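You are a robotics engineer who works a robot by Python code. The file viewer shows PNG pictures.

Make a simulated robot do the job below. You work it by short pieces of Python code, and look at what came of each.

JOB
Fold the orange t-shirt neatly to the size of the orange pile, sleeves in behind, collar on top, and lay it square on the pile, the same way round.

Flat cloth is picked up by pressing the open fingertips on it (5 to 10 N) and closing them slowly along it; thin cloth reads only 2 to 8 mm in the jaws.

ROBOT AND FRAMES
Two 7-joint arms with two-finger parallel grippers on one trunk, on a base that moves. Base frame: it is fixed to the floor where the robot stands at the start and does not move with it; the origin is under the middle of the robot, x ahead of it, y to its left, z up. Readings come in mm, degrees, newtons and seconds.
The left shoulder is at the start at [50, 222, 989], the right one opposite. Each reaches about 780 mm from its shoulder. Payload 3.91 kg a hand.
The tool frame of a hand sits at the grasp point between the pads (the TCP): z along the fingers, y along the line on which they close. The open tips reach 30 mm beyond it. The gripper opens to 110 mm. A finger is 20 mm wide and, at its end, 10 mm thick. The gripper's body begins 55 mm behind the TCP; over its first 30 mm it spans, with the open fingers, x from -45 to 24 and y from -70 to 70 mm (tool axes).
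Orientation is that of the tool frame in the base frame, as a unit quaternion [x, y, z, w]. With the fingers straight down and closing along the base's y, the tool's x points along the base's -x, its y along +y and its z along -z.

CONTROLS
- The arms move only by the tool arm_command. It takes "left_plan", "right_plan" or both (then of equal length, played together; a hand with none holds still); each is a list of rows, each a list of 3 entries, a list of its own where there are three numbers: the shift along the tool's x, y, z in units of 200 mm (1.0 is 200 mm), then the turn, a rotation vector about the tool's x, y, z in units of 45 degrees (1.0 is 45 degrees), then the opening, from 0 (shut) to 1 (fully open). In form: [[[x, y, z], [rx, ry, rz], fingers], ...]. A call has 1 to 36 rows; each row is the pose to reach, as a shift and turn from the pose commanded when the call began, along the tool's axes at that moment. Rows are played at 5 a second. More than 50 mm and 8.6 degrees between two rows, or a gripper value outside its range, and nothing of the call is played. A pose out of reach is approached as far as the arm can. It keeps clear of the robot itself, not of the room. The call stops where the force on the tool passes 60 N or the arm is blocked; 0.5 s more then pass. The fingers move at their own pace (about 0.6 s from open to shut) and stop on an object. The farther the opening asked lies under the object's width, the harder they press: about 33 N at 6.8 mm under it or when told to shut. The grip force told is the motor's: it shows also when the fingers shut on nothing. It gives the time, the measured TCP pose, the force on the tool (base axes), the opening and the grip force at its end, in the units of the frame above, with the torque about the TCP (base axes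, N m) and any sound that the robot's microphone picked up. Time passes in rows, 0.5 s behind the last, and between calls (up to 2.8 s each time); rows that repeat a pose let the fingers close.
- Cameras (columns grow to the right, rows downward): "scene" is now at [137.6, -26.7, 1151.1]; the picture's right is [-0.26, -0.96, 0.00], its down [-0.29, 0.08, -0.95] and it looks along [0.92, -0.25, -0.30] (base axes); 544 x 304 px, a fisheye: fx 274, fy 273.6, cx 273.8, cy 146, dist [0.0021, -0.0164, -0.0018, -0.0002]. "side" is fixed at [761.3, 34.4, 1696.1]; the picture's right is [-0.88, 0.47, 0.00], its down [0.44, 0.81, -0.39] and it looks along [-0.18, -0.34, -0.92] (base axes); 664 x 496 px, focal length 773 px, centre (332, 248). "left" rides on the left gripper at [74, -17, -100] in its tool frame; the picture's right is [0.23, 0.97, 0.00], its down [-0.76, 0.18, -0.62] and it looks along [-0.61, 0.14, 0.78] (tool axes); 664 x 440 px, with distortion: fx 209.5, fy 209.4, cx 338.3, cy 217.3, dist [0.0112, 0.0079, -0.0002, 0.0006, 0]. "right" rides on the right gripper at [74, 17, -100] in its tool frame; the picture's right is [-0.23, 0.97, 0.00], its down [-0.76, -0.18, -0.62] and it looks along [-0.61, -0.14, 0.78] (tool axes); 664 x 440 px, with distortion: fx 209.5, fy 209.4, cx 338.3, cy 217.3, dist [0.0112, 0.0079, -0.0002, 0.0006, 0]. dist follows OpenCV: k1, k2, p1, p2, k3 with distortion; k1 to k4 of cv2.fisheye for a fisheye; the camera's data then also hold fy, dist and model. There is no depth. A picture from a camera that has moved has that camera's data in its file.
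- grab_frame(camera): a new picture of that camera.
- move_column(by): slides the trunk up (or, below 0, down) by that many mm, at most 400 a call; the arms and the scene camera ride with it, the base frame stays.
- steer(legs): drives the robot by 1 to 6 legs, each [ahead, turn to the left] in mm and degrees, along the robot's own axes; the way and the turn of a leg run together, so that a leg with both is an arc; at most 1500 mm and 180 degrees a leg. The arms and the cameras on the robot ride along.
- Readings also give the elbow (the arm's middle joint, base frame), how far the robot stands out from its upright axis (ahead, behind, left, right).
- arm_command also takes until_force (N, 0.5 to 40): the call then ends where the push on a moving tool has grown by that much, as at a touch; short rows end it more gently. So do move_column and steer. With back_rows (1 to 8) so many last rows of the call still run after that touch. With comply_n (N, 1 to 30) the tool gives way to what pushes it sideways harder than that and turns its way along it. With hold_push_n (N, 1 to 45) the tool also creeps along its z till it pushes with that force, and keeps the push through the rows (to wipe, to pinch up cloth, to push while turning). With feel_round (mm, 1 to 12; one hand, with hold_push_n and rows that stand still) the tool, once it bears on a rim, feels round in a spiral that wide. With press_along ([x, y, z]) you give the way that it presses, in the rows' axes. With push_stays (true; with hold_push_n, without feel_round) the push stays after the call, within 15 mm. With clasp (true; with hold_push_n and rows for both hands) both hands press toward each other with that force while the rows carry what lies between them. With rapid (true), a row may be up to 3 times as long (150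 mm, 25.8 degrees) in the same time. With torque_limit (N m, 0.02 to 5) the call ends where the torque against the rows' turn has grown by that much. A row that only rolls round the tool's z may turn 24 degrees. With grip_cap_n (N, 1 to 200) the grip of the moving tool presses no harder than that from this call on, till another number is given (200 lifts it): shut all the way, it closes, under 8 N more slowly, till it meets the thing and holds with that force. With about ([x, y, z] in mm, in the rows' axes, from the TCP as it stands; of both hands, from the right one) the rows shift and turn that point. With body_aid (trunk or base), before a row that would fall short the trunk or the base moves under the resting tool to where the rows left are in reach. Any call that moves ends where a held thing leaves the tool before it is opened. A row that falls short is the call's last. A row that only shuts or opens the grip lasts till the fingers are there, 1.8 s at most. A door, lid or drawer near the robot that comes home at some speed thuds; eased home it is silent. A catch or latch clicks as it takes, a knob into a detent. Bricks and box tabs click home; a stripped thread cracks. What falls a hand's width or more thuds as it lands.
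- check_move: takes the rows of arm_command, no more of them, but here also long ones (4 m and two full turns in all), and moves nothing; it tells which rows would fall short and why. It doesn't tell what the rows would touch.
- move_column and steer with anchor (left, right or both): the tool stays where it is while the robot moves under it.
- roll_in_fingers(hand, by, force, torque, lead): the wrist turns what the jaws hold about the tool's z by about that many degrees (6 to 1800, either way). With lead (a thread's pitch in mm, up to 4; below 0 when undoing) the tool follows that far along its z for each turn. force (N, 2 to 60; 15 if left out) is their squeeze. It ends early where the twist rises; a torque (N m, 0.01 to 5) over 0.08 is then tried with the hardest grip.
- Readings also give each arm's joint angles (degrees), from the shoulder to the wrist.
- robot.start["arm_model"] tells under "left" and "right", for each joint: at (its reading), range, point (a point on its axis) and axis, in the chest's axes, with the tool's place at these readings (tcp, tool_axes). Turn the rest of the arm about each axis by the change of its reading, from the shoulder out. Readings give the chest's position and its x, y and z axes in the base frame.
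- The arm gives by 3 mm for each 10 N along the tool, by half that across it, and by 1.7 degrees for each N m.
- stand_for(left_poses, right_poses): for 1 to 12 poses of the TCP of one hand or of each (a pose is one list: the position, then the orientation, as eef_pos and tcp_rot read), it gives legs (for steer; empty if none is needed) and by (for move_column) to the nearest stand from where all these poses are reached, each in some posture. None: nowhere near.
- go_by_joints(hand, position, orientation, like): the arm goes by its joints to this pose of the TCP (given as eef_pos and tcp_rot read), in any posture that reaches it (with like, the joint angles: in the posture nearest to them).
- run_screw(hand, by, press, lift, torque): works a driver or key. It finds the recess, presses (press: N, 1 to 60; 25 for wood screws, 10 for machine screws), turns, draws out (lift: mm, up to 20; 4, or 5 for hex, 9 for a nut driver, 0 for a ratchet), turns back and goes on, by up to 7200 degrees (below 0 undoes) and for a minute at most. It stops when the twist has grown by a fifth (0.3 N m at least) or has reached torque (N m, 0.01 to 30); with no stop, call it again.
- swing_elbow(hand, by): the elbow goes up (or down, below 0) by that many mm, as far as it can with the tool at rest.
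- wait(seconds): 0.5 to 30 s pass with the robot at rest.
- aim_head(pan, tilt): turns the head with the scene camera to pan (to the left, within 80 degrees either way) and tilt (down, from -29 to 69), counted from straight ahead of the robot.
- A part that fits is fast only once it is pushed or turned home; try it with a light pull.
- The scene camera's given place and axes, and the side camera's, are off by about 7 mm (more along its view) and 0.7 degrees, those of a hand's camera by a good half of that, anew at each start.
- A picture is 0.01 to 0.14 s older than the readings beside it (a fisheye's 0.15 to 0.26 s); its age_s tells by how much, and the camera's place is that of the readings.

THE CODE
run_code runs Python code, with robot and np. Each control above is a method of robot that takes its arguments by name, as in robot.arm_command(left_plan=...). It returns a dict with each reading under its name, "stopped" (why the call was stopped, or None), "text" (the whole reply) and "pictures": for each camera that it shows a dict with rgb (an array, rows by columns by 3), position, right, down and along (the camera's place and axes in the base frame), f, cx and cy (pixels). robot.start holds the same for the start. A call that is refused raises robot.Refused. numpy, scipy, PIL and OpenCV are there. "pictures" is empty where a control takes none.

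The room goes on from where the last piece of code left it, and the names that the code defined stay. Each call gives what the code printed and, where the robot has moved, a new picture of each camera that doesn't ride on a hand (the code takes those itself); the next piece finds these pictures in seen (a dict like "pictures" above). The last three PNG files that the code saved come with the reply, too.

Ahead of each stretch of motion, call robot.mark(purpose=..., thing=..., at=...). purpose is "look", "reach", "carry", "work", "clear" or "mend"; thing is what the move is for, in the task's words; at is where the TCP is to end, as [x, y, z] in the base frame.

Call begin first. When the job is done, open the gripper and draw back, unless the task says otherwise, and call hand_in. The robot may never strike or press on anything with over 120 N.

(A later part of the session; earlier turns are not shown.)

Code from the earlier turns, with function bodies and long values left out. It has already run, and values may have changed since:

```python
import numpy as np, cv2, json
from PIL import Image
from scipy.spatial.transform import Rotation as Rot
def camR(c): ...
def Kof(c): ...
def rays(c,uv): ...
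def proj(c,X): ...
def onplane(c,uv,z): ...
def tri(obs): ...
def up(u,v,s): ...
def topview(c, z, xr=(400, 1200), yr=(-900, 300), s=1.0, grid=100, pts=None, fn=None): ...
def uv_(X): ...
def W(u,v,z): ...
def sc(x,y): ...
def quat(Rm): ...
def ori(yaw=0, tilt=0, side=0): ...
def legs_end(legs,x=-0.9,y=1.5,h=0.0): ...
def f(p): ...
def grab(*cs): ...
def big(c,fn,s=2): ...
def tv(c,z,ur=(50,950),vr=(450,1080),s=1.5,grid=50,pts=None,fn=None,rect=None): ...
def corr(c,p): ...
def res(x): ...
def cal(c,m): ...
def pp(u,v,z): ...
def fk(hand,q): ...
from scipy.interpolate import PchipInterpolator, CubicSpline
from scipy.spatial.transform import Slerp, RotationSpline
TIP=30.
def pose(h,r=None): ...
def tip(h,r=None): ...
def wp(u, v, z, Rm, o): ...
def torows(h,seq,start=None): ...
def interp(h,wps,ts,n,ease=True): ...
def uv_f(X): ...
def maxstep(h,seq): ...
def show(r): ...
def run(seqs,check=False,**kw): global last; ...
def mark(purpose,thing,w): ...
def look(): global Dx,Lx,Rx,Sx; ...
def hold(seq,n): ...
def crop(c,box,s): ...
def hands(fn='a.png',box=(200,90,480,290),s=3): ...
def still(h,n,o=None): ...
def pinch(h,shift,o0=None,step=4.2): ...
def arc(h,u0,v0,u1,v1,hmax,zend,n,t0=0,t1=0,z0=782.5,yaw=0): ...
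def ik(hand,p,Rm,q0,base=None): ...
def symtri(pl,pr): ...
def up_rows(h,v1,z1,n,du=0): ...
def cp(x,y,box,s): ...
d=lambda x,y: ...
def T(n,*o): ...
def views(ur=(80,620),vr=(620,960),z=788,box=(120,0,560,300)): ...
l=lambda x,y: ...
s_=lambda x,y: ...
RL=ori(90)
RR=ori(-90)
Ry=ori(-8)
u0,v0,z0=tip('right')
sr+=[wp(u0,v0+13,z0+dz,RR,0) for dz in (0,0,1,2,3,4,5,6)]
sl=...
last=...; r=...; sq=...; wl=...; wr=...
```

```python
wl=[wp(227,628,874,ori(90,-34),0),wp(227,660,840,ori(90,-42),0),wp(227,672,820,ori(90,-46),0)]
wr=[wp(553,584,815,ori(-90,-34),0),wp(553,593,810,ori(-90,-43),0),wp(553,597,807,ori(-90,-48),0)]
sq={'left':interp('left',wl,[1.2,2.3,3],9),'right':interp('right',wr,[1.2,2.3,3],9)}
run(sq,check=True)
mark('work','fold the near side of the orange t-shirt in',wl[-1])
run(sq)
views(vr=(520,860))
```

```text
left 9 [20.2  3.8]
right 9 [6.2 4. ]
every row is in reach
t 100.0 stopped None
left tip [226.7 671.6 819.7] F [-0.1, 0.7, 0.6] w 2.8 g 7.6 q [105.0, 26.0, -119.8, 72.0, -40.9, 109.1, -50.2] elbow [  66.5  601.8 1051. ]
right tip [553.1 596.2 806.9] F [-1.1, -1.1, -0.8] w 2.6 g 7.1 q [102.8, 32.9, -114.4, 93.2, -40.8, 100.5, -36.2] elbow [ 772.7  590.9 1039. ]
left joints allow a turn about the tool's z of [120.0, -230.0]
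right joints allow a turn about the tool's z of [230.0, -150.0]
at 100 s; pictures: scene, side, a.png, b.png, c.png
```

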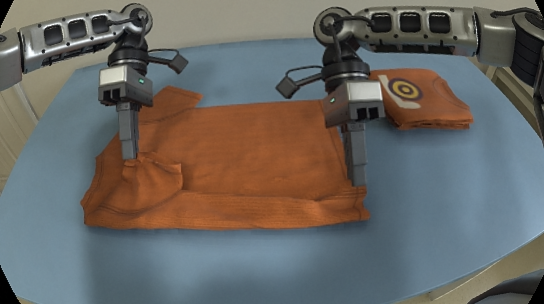

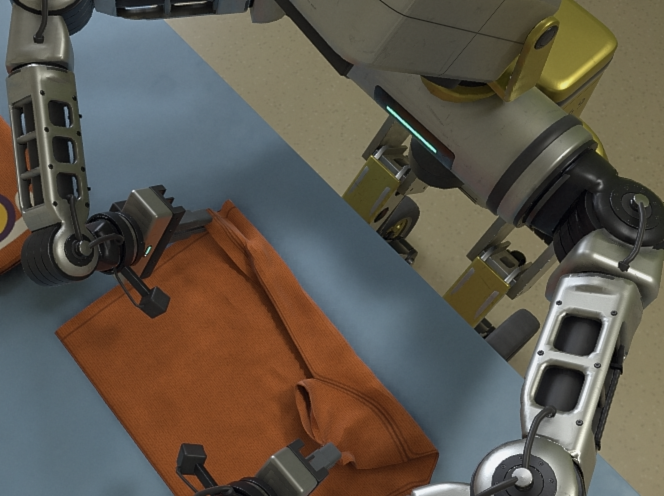

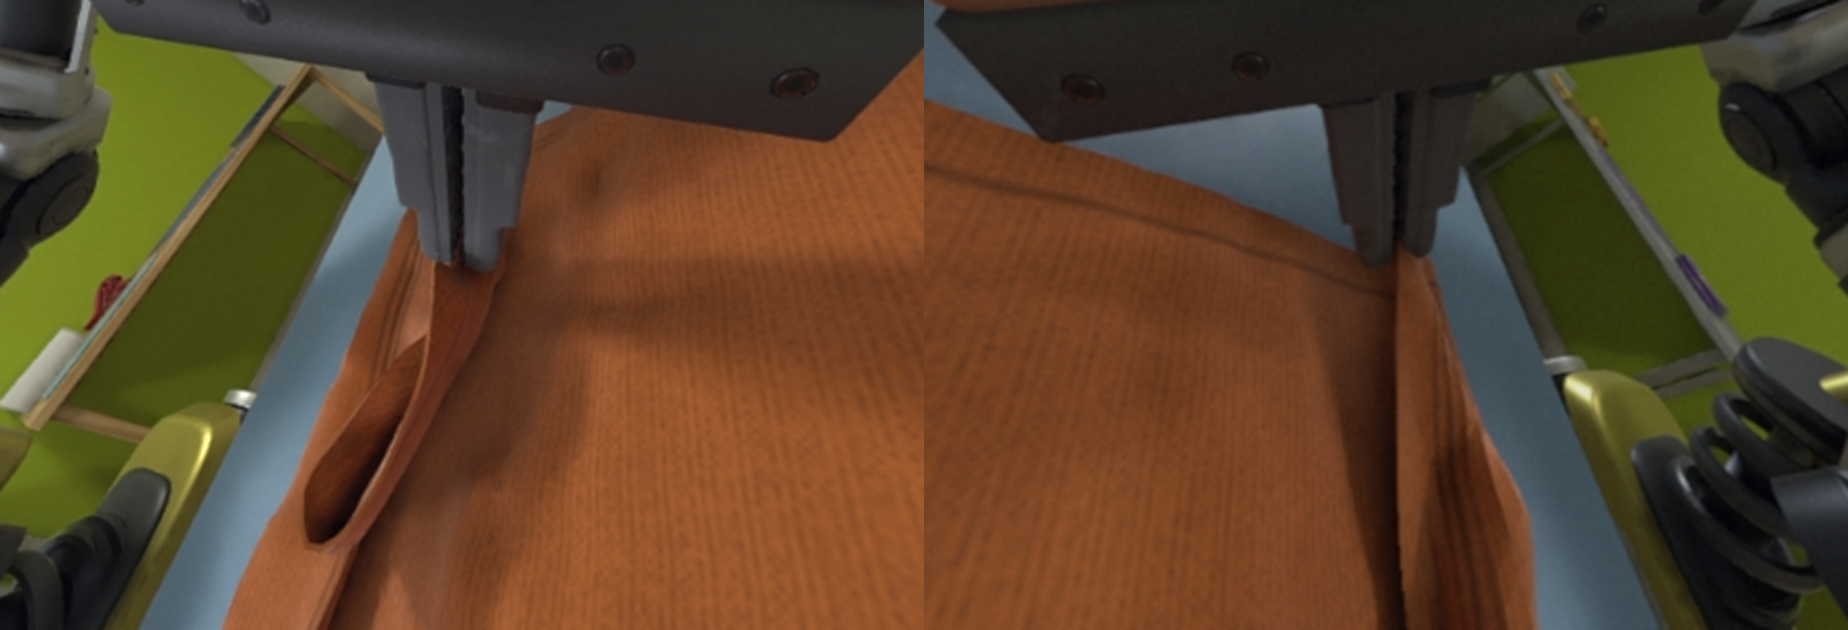

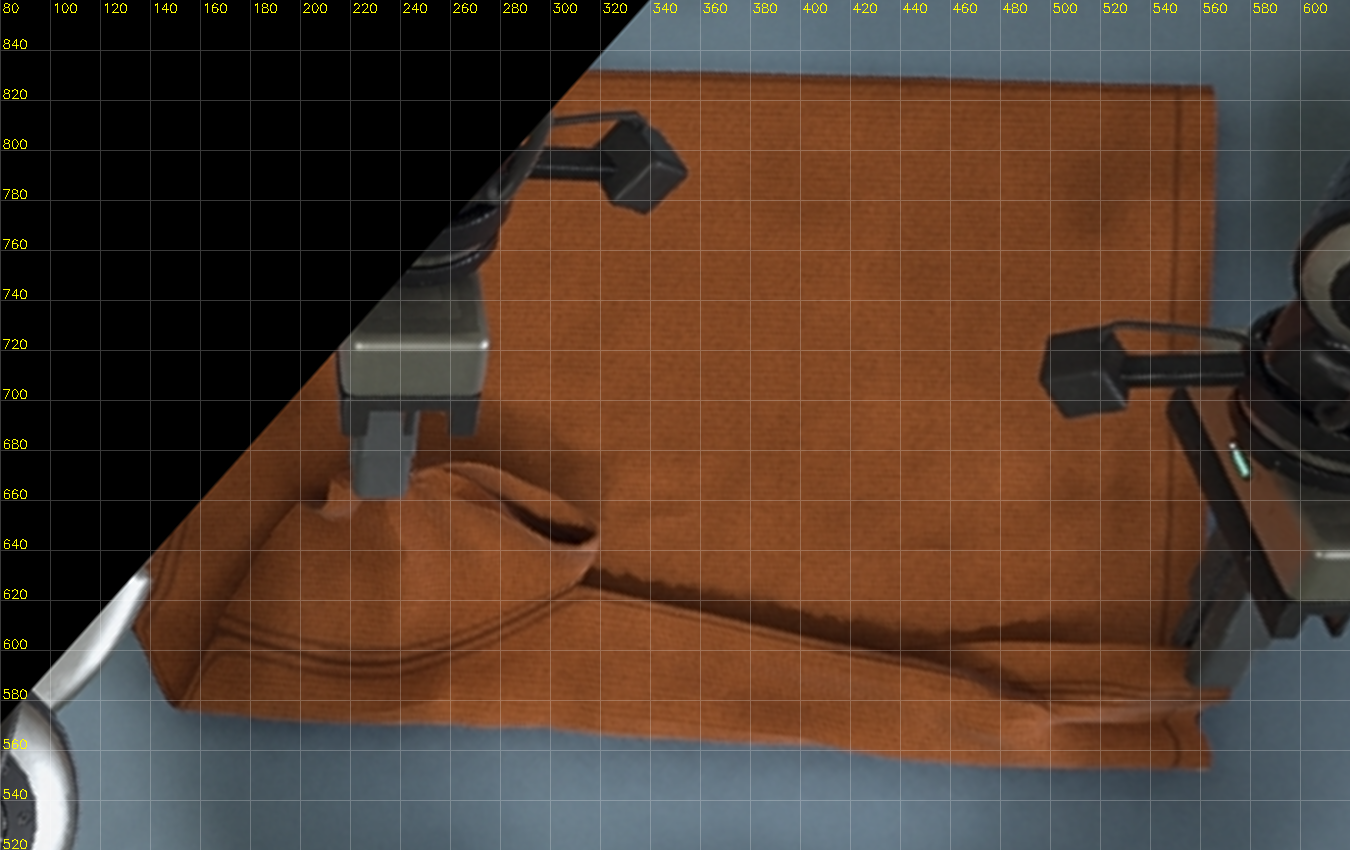

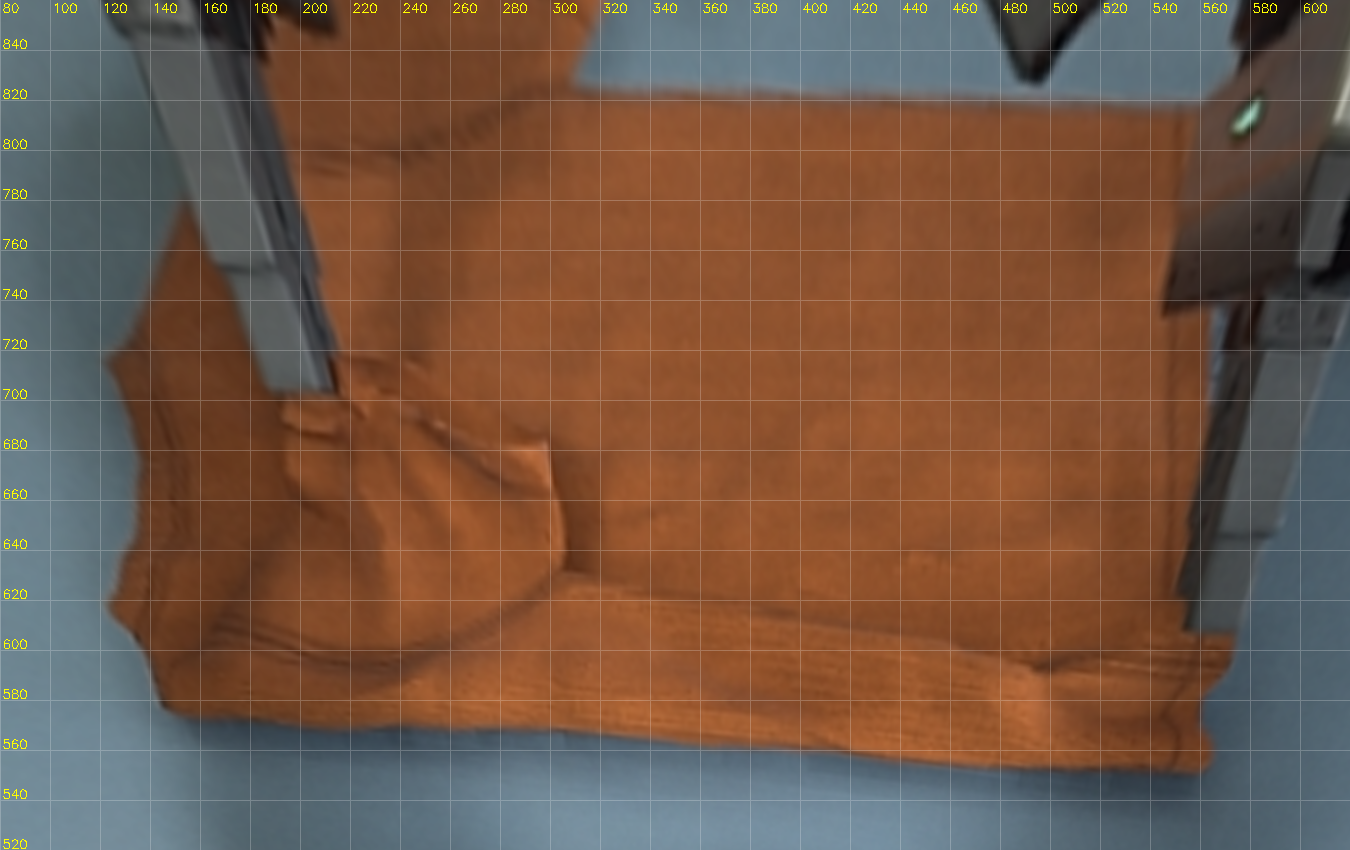

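```python
wl=[wp(227,681,808,ori(90,-46),0)]
wr=[wp(553,624,805,ori(-90,-50),0)]
sq={'left':interp('left',wl,[1],5),'right':interp('right',wr,[1],5)}
run(sq,check=True)
mark('work','fold the near side of the orange t-shirt in',wr[-1])
run(sq)
views(vr=(520,860))
```

```text
left 5 [3.8 0.1]
right 5 [7.3 0.5]
every row is in reach
t 101.6 stopped None
left tip [227.3 680.7 808.4] F [-0.3, 0.7, -0.2] w 2.8 g 7.4 q [102.7, 24.3, -119.8, 67.8, -41.6, 109.8, -52.5] elbow [  74.9  607.  1041. ]
right tip [553.1 624.2 805.4] F [-0.2, -1.5, 0.5] w 2.6 g 7.6 q [101.1, 28.5, -115.4, 82.8, -39.5, 105.2, -40.8] elbow [ 751.7  602.  1033. ]
left joints allow a turn about the tool's z of [120.0, -230.0]
right joints allow a turn about the tool's z of [230.0, -140.0]
at 102 s; pictures: scene, side, a.png, b.png, c.png
```

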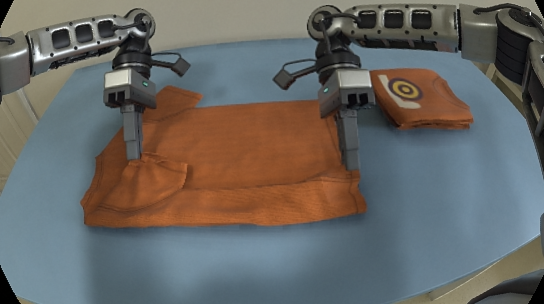

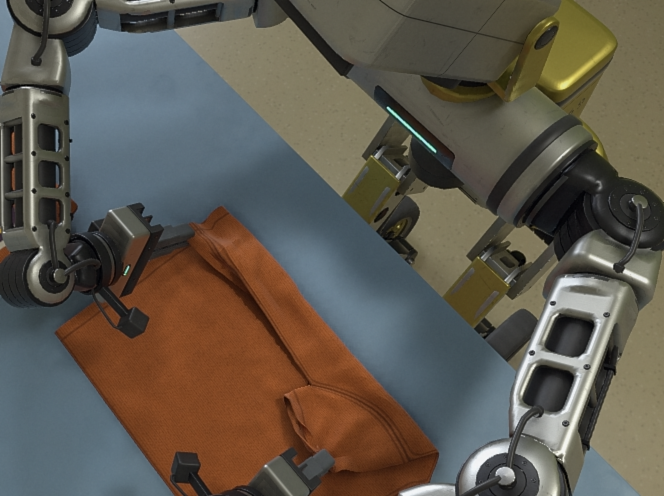

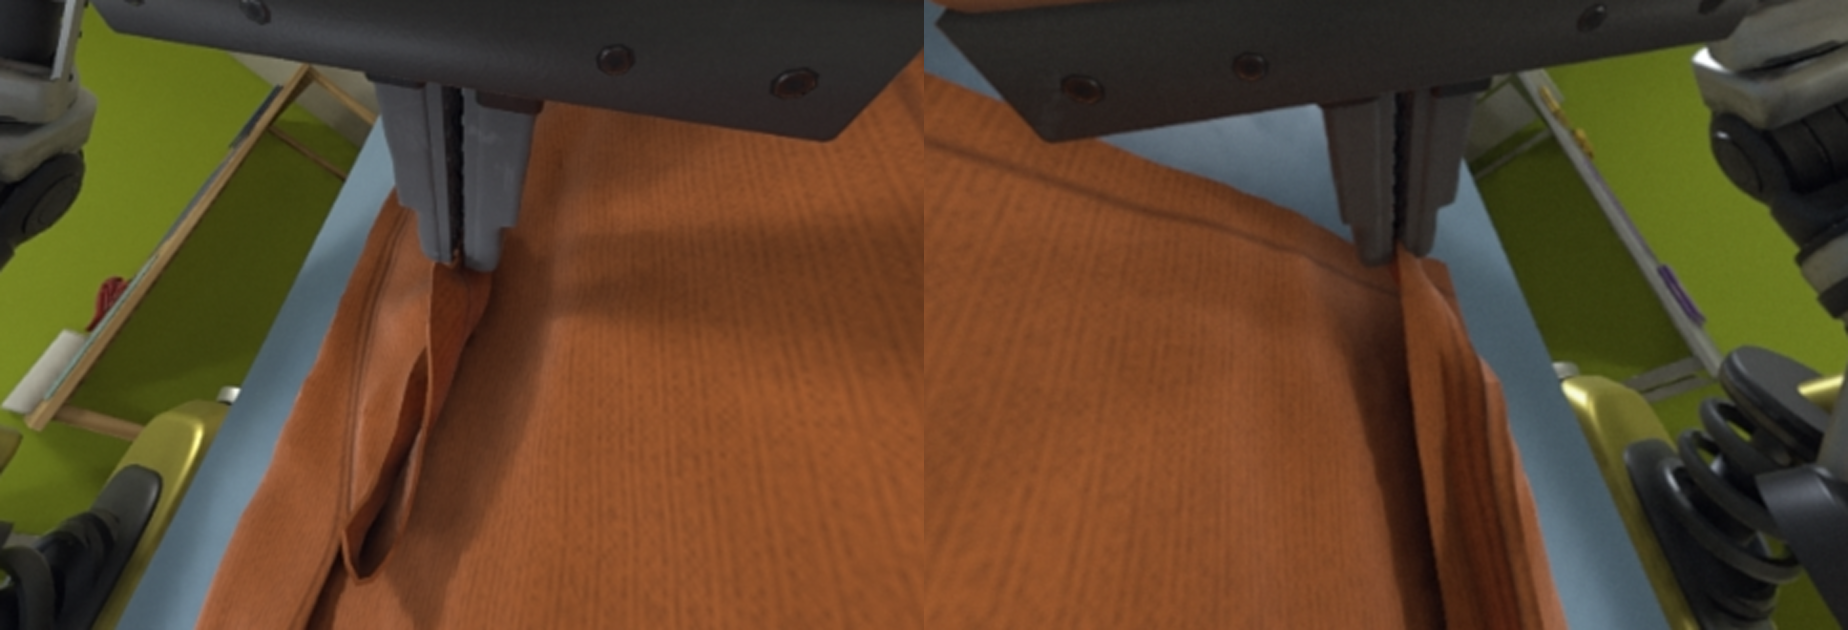

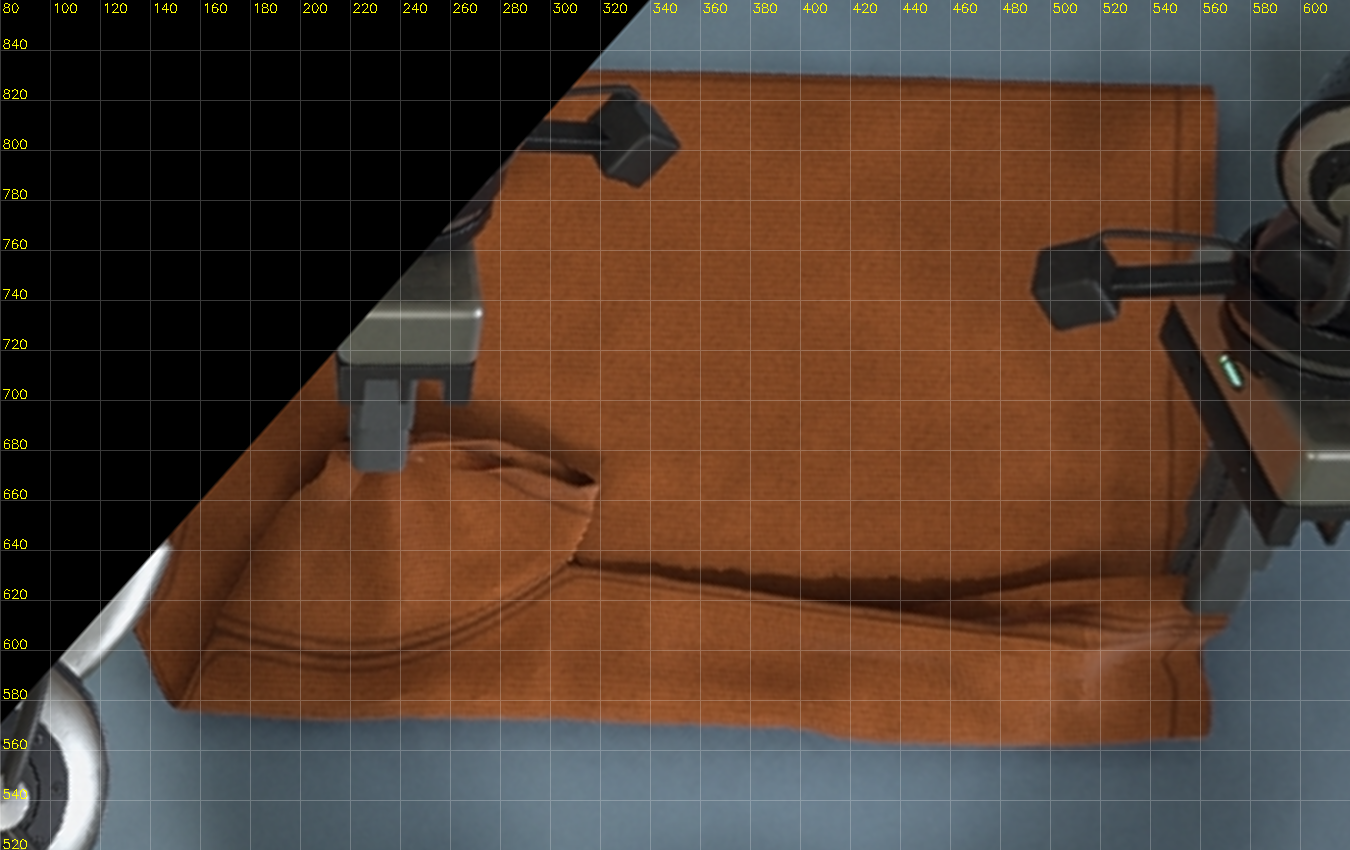

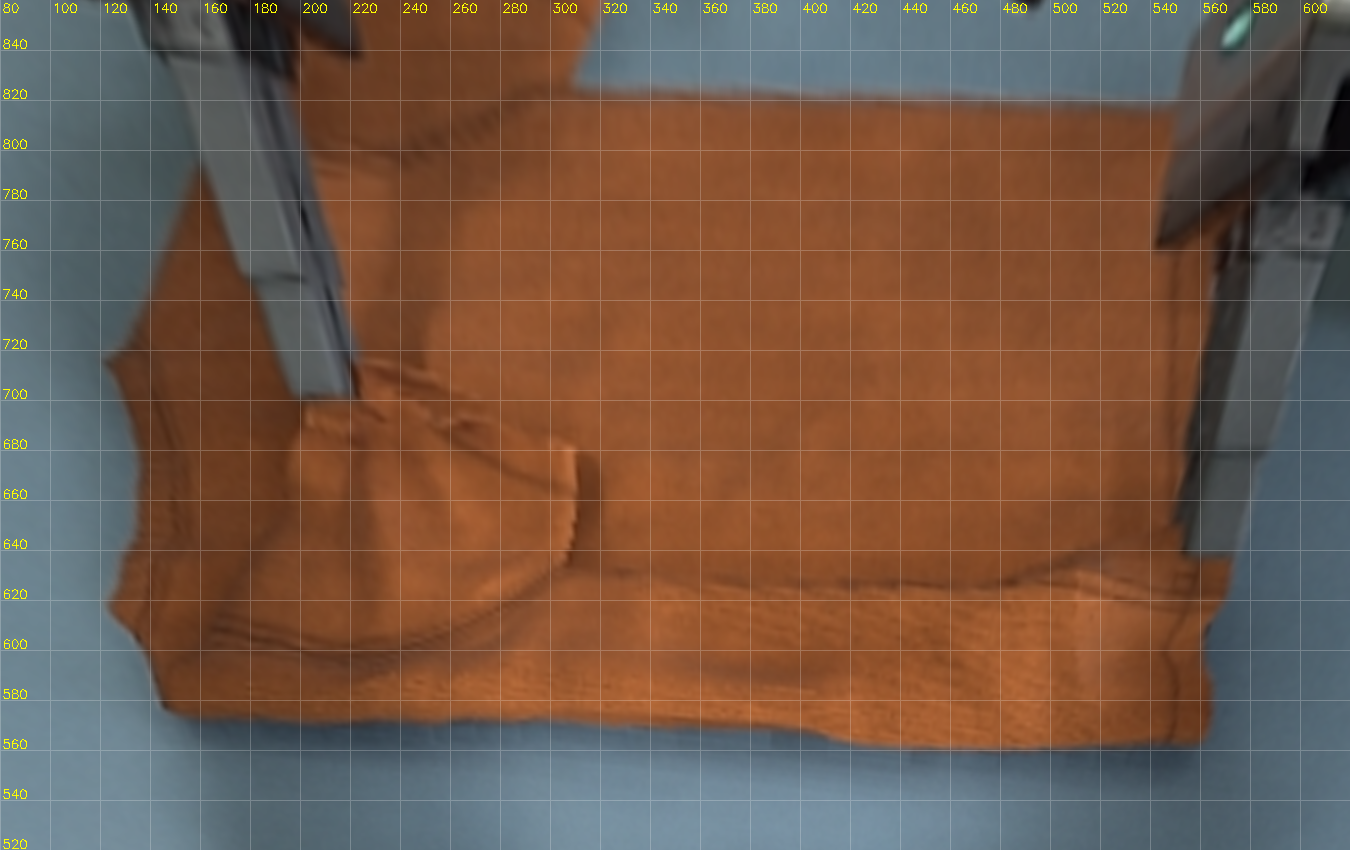

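```python
Rl,Rr=pose('left')[1],pose('right')[1]
sl=[wp(227,683,807,Rl,0),wp(227,685,806,Rl,0),wp(227,686,807,Rl,12),wp(227,688,809,Rl,22),wp(227,694,814,Rl,22)]
sr=[wp(553,630,805,Rr,0),wp(553,634,805,Rr,0),wp(553,635,806,Rr,12),wp(553,637,808,Rr,22),wp(553,643,813,Rr,22)]
for i,(dv,z,t) in enumerate([(16,826,-42),(36,840,-34),(60,853,-26),(86,863,-18),(112,868,-10),(134,868,-3)]):
    sl.append(wp(227,694+dv,z,ori(90,t),24+i));sr.append(wp(553,643+dv,z,ori(-90,t-1),24+i))
sq={'left':sl,'right':sr}
run(sq,check=True)
mark('clear','near side of the orange t-shirt',sl[-1])
run(sq)
views(vr=(520,960))
```

```text
left 11 [25.4  8. ]
right 11 [25.4  8. ]
every row is in reach
t 105.2 stopped None
left tip [226.8 828.2 868. ] F [-0.2, -0.1, 0.2] w 27.8 g 0.1 q [115.1, 23.2, -117.8, 64.2, -60.1, 88.1, -55.9] elbow [  80.4  591.3 1100. ]
right tip [551.9 776.2 867.9] F [-0.7, -0.5, 1.8] w 27.6 g 0.0 q [115.6, 28.1, -111.5, 80.2, -63.3, 88.8, -43.4] elbow [ 749.2  582.9 1100. ]
left joints allow a turn about the tool's z of [120.0, -240.0]
right joints allow a turn about the tool's z of [230.0, -130.0]
at 105 s; pictures: scene, side, a.png, b.png, c.png
```

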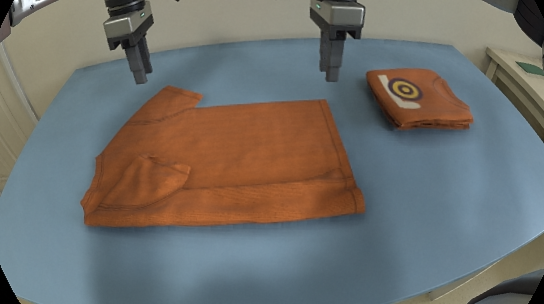

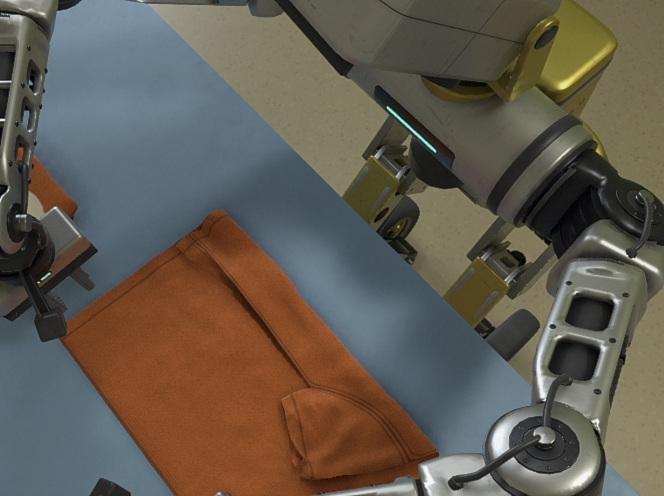

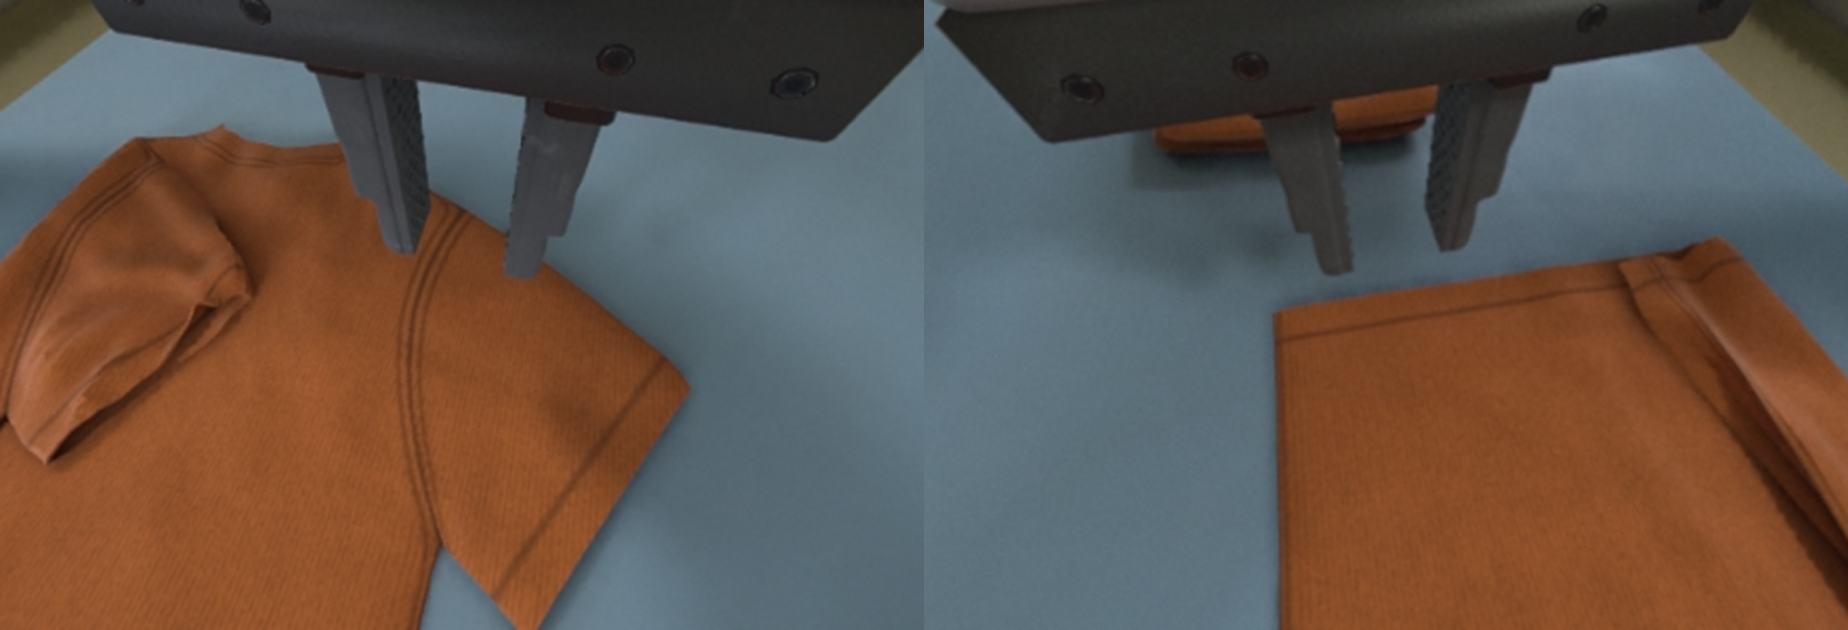

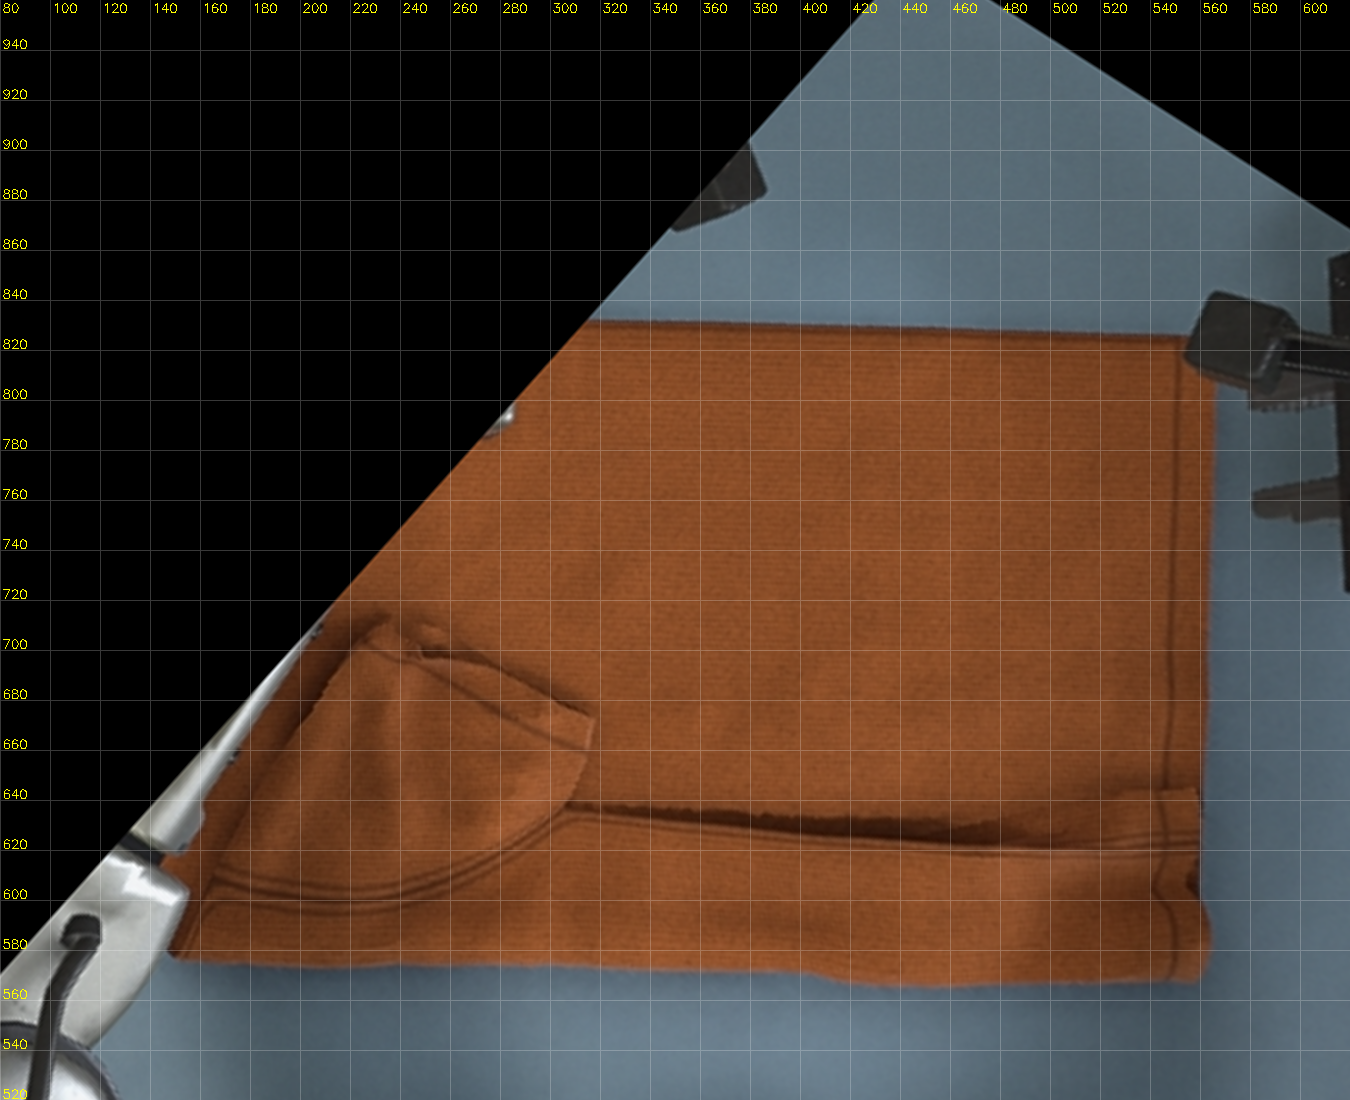

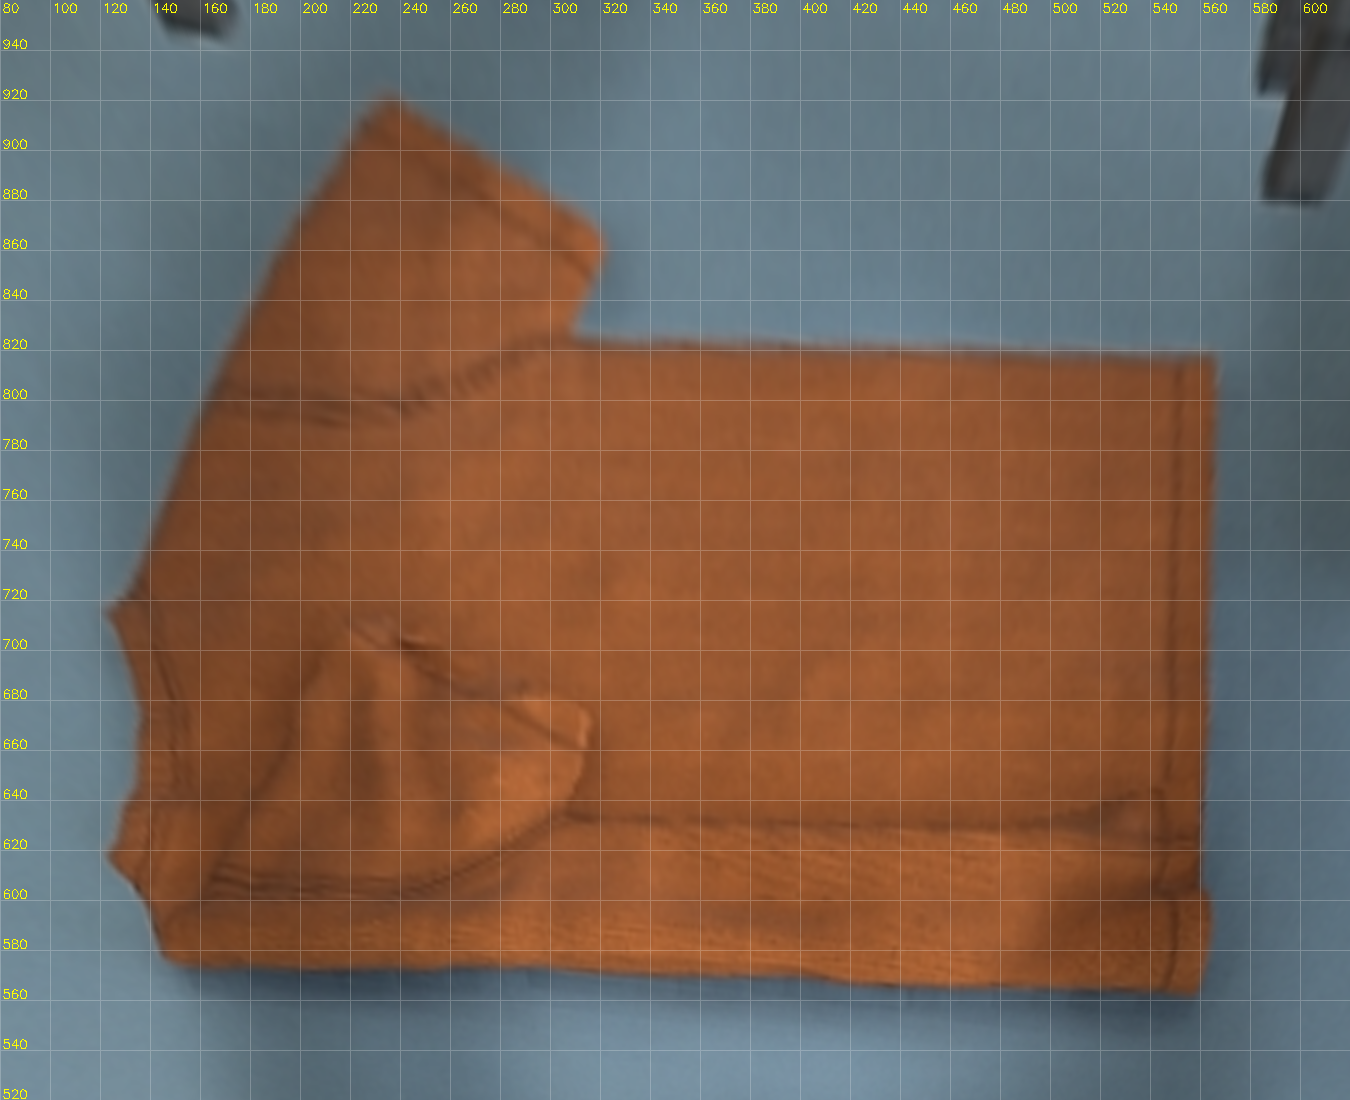

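```python
Image.fromarray(np.hstack([tv(Lx,783,ur=(160,340),vr=(790,960),s=4.5,grid=10),tv(Rx,783,ur=(450,630),vr=(700,870),s=4.5,grid=10)])).save('a.png')
```

```text
at 105 s; pictures: a.png
```

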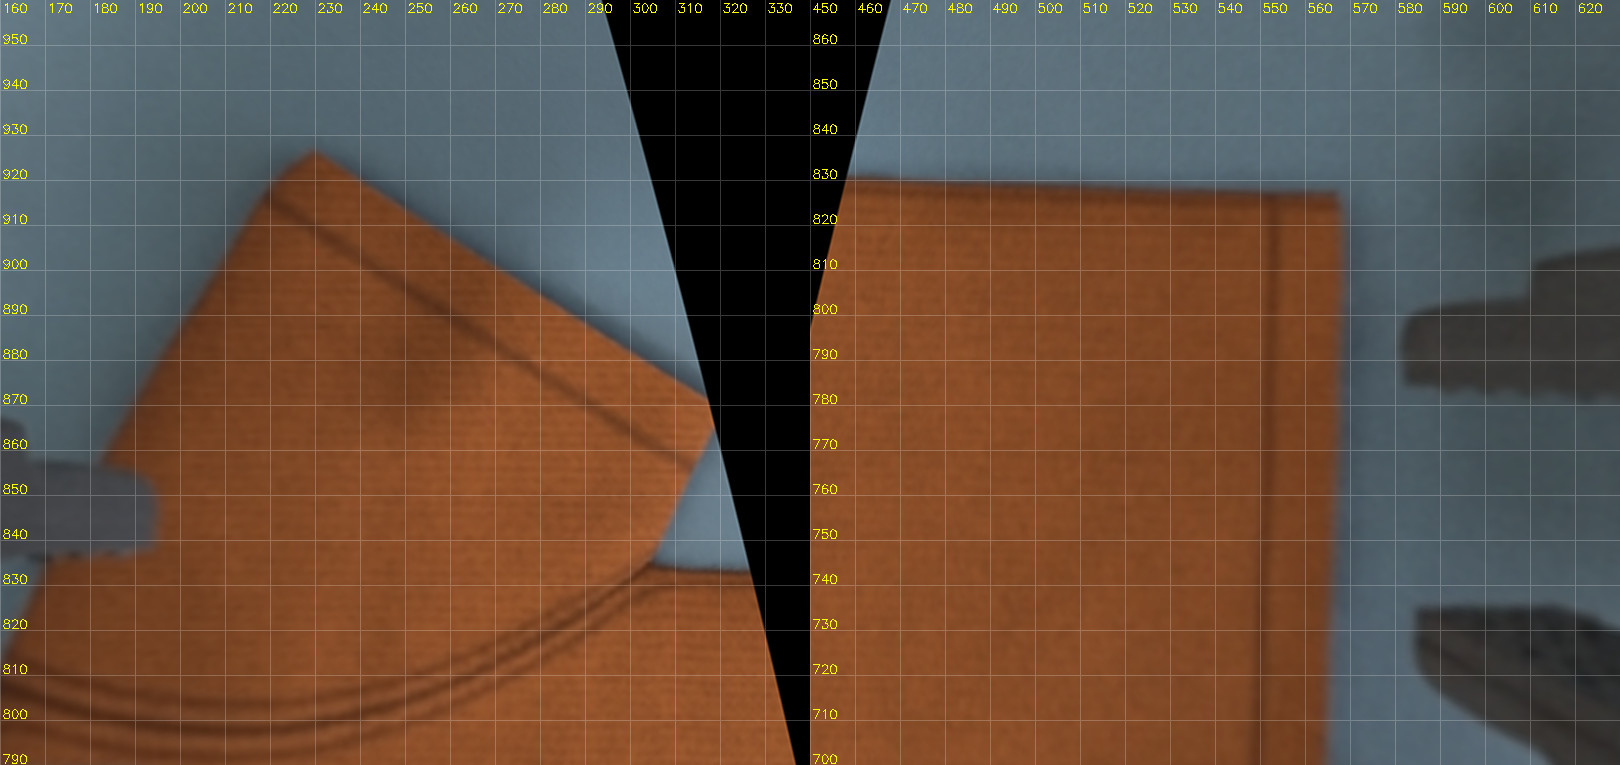

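```python
wl=[wp(230,885,835,RL,30),wp(231,902,800,RL,30),wp(231,902,785,RL,30)]
wr=[wp(554,797,835,RR,30),wp(555,804,800,RR,30),wp(555,804,785,RR,30)]
sl=interp('left',wl,[2.5,4.6,6],6,ease=False)+[wp(231,902,782,RL,30),wp(231,902,780.5,RL,30),wp(231,902,780.3,RL,30)]
sr=interp('right',wr,[2.5,4.6,6],6,ease=False)+[wp(555,804,782,RR,30),wp(555,804,780.5,RR,30),wp(555,804,780.3,RR,30)]
run({'left':sl,'right':sr},check=True)
mark('reach','far sleeve and far hem corner of the orange t-shirt',sl[-1])
r=run({'left':sl,'right':sr})
look();hands('a.png',box=(200,60,480,290),s=3)
```

```text
left 9 [30.2  1.2]
right 9 [18.2  1.7]
every row is in reach
t 107.7 stopped None
left tip [230.9 902.1 782.8] F [-1.7, 0.2, 7.2] w 28.0 g 0.8 q [99.0, 10.0, -117.4, 34.4, -63.5, 83.4, -69.7] elbow [ 147.6  627.9 1027. ]
right tip [556.  804.4 782.4] F [-1.0, -0.8, 5.1] w 29.6 g 0.1 q [107.7, 27.5, -115.8, 79.8, -71.1, 76.3, -43.2] elbow [ 747.6  597.8 1064. ]
left joints allow a turn about the tool's z of [100.0, -240.0]
right joints allow a turn about the tool's z of [220.0, -130.0]
at 108 s; pictures: scene, side, a.png
```

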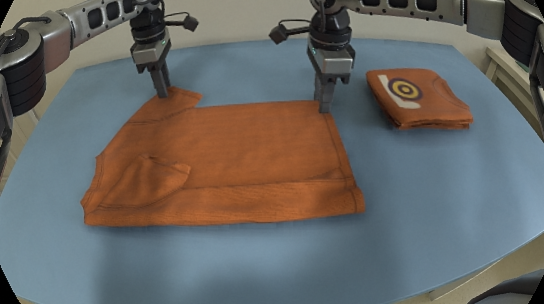

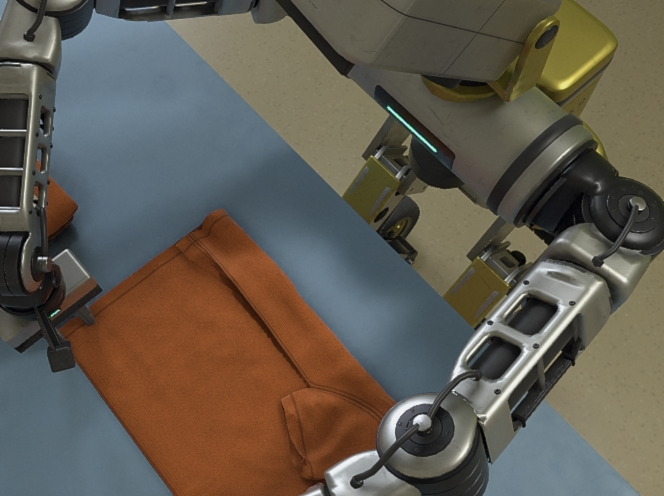

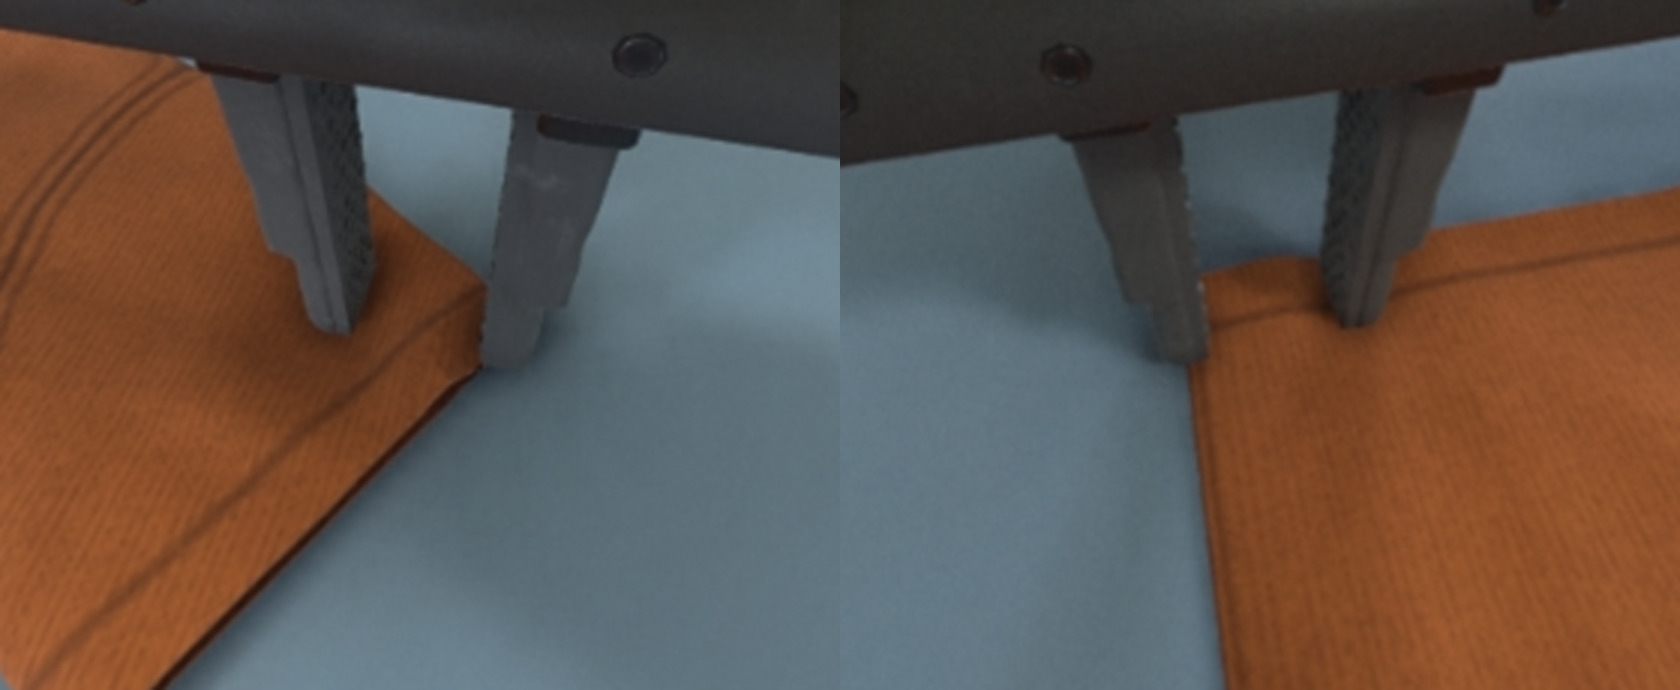

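```python
def close_rows(h,dirv,extra=2):
    u0,v0,z0=tip(h);Rm=pose(h)[1];o0=last[h+'_width'];out=[]
    for o in (25,21,17,13,9,5,0):
        s=min((o0-3)/2,(o0-o)/2);out.append(wp(u0+dirv[0]*s,v0+dirv[1]*s,z0,Rm,o))
    for i in range(extra): out.append(wp(u0+dirv[0]*s,v0+dirv[1]*s,z0+.4*(i+1),Rm,0))
    return out
def path(start,wps,ts,n,ease=True):
    allw=[start]+list(wps);ts=np.r_[0,ts];s=np.arange(1,n+1)/n
    if ease: s=.45*s+.55*(3*s**2-2*s**3)
    t=np.clip(s*ts[-1],0,ts[-1])
    tp=PchipInterpolator(ts,np.array([uv_f(w[0]+w[1][:,2]*TIP) for w in allw]))(t)
    Rs=Slerp(ts,Rot.from_matrix([w[1] for w in allw]))(t).as_matrix();os_=np.interp(t,ts,[w[2] for w in allw])
    return [wp(*tp[i],Rs[i],os_[i]) for i in range(n)]
sl=close_rows('left',(0,-1));sr=close_rows('right',(0,-1))
sl+=path(sl[-1],[wp(231,872,836,ori(90,5),0),wp(231,824,882,ori(90,12),0),wp(230,763,898,ori(90,22),0)],[1,2.1,3.2],10)
sr+=path(sr[-1],[wp(556,787,804,ori(-90,5),0),wp(556,774,818,ori(-90,12),0),wp(555,755,823,ori(-90,22),0)],[1,2.1,3.2],10)
run({'left':sl,'right':sr},check=True)
mark('work','fold the far side of the orange t-shirt in',sl[-1])
r=run({'left':sl,'right':sr})
look();hands('a.png',box=(130,0,550,300),s=2.2);big(Sx,'b.png',3)
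wl=[wp(230,700,878,ori(90,31,-8),0),wp(229,664,842,ori(90,36,-18),0),wp(229,650,818,ori(90,37,-24),0)]
wr=[wp(554,733,821,ori(-90,32),0),wp(554,714,814,ori(-90,39),0),wp(553,705,809,ori(-90,43),0)]
sq={'left':interp('left',wl,[1.2,2.3,3],10),'right':interp('right',wr,[1.2,2.3,3],10)}
run(sq,check=True)
```

```text
left 19 [26.6  3.2]
right 19 [8.2 3.2]
every row is in reach
t 112.2 stopped None
left tip [230.9 763.1 894.9] F [-2.4, 0.8, 0.4] w 4.3 g 7.8 q [134.3, 39.9, -123.3, 110.2, -79.5, 67.7, -26.8] elbow [   3.2  511.8 1147. ]
right tip [554.8 755.  820.7] F [-0.3, -1.0, 2.9] w 3.8 g 33.5 q [121.5, 39.1, -120.2, 115.3, -93.7, 65.3, -15.0] elbow [ 800.5  547.3 1106. ]
left joints allow a turn about the tool's z of [140.0, -200.0]
right joints allow a turn about the tool's z of [190.0, -150.0]
left 10 [19.4  3.9]
right 10 [8.6 3. ]
every row is in reach
at 113 s; pictures: scene, side, a.png, b.png
```

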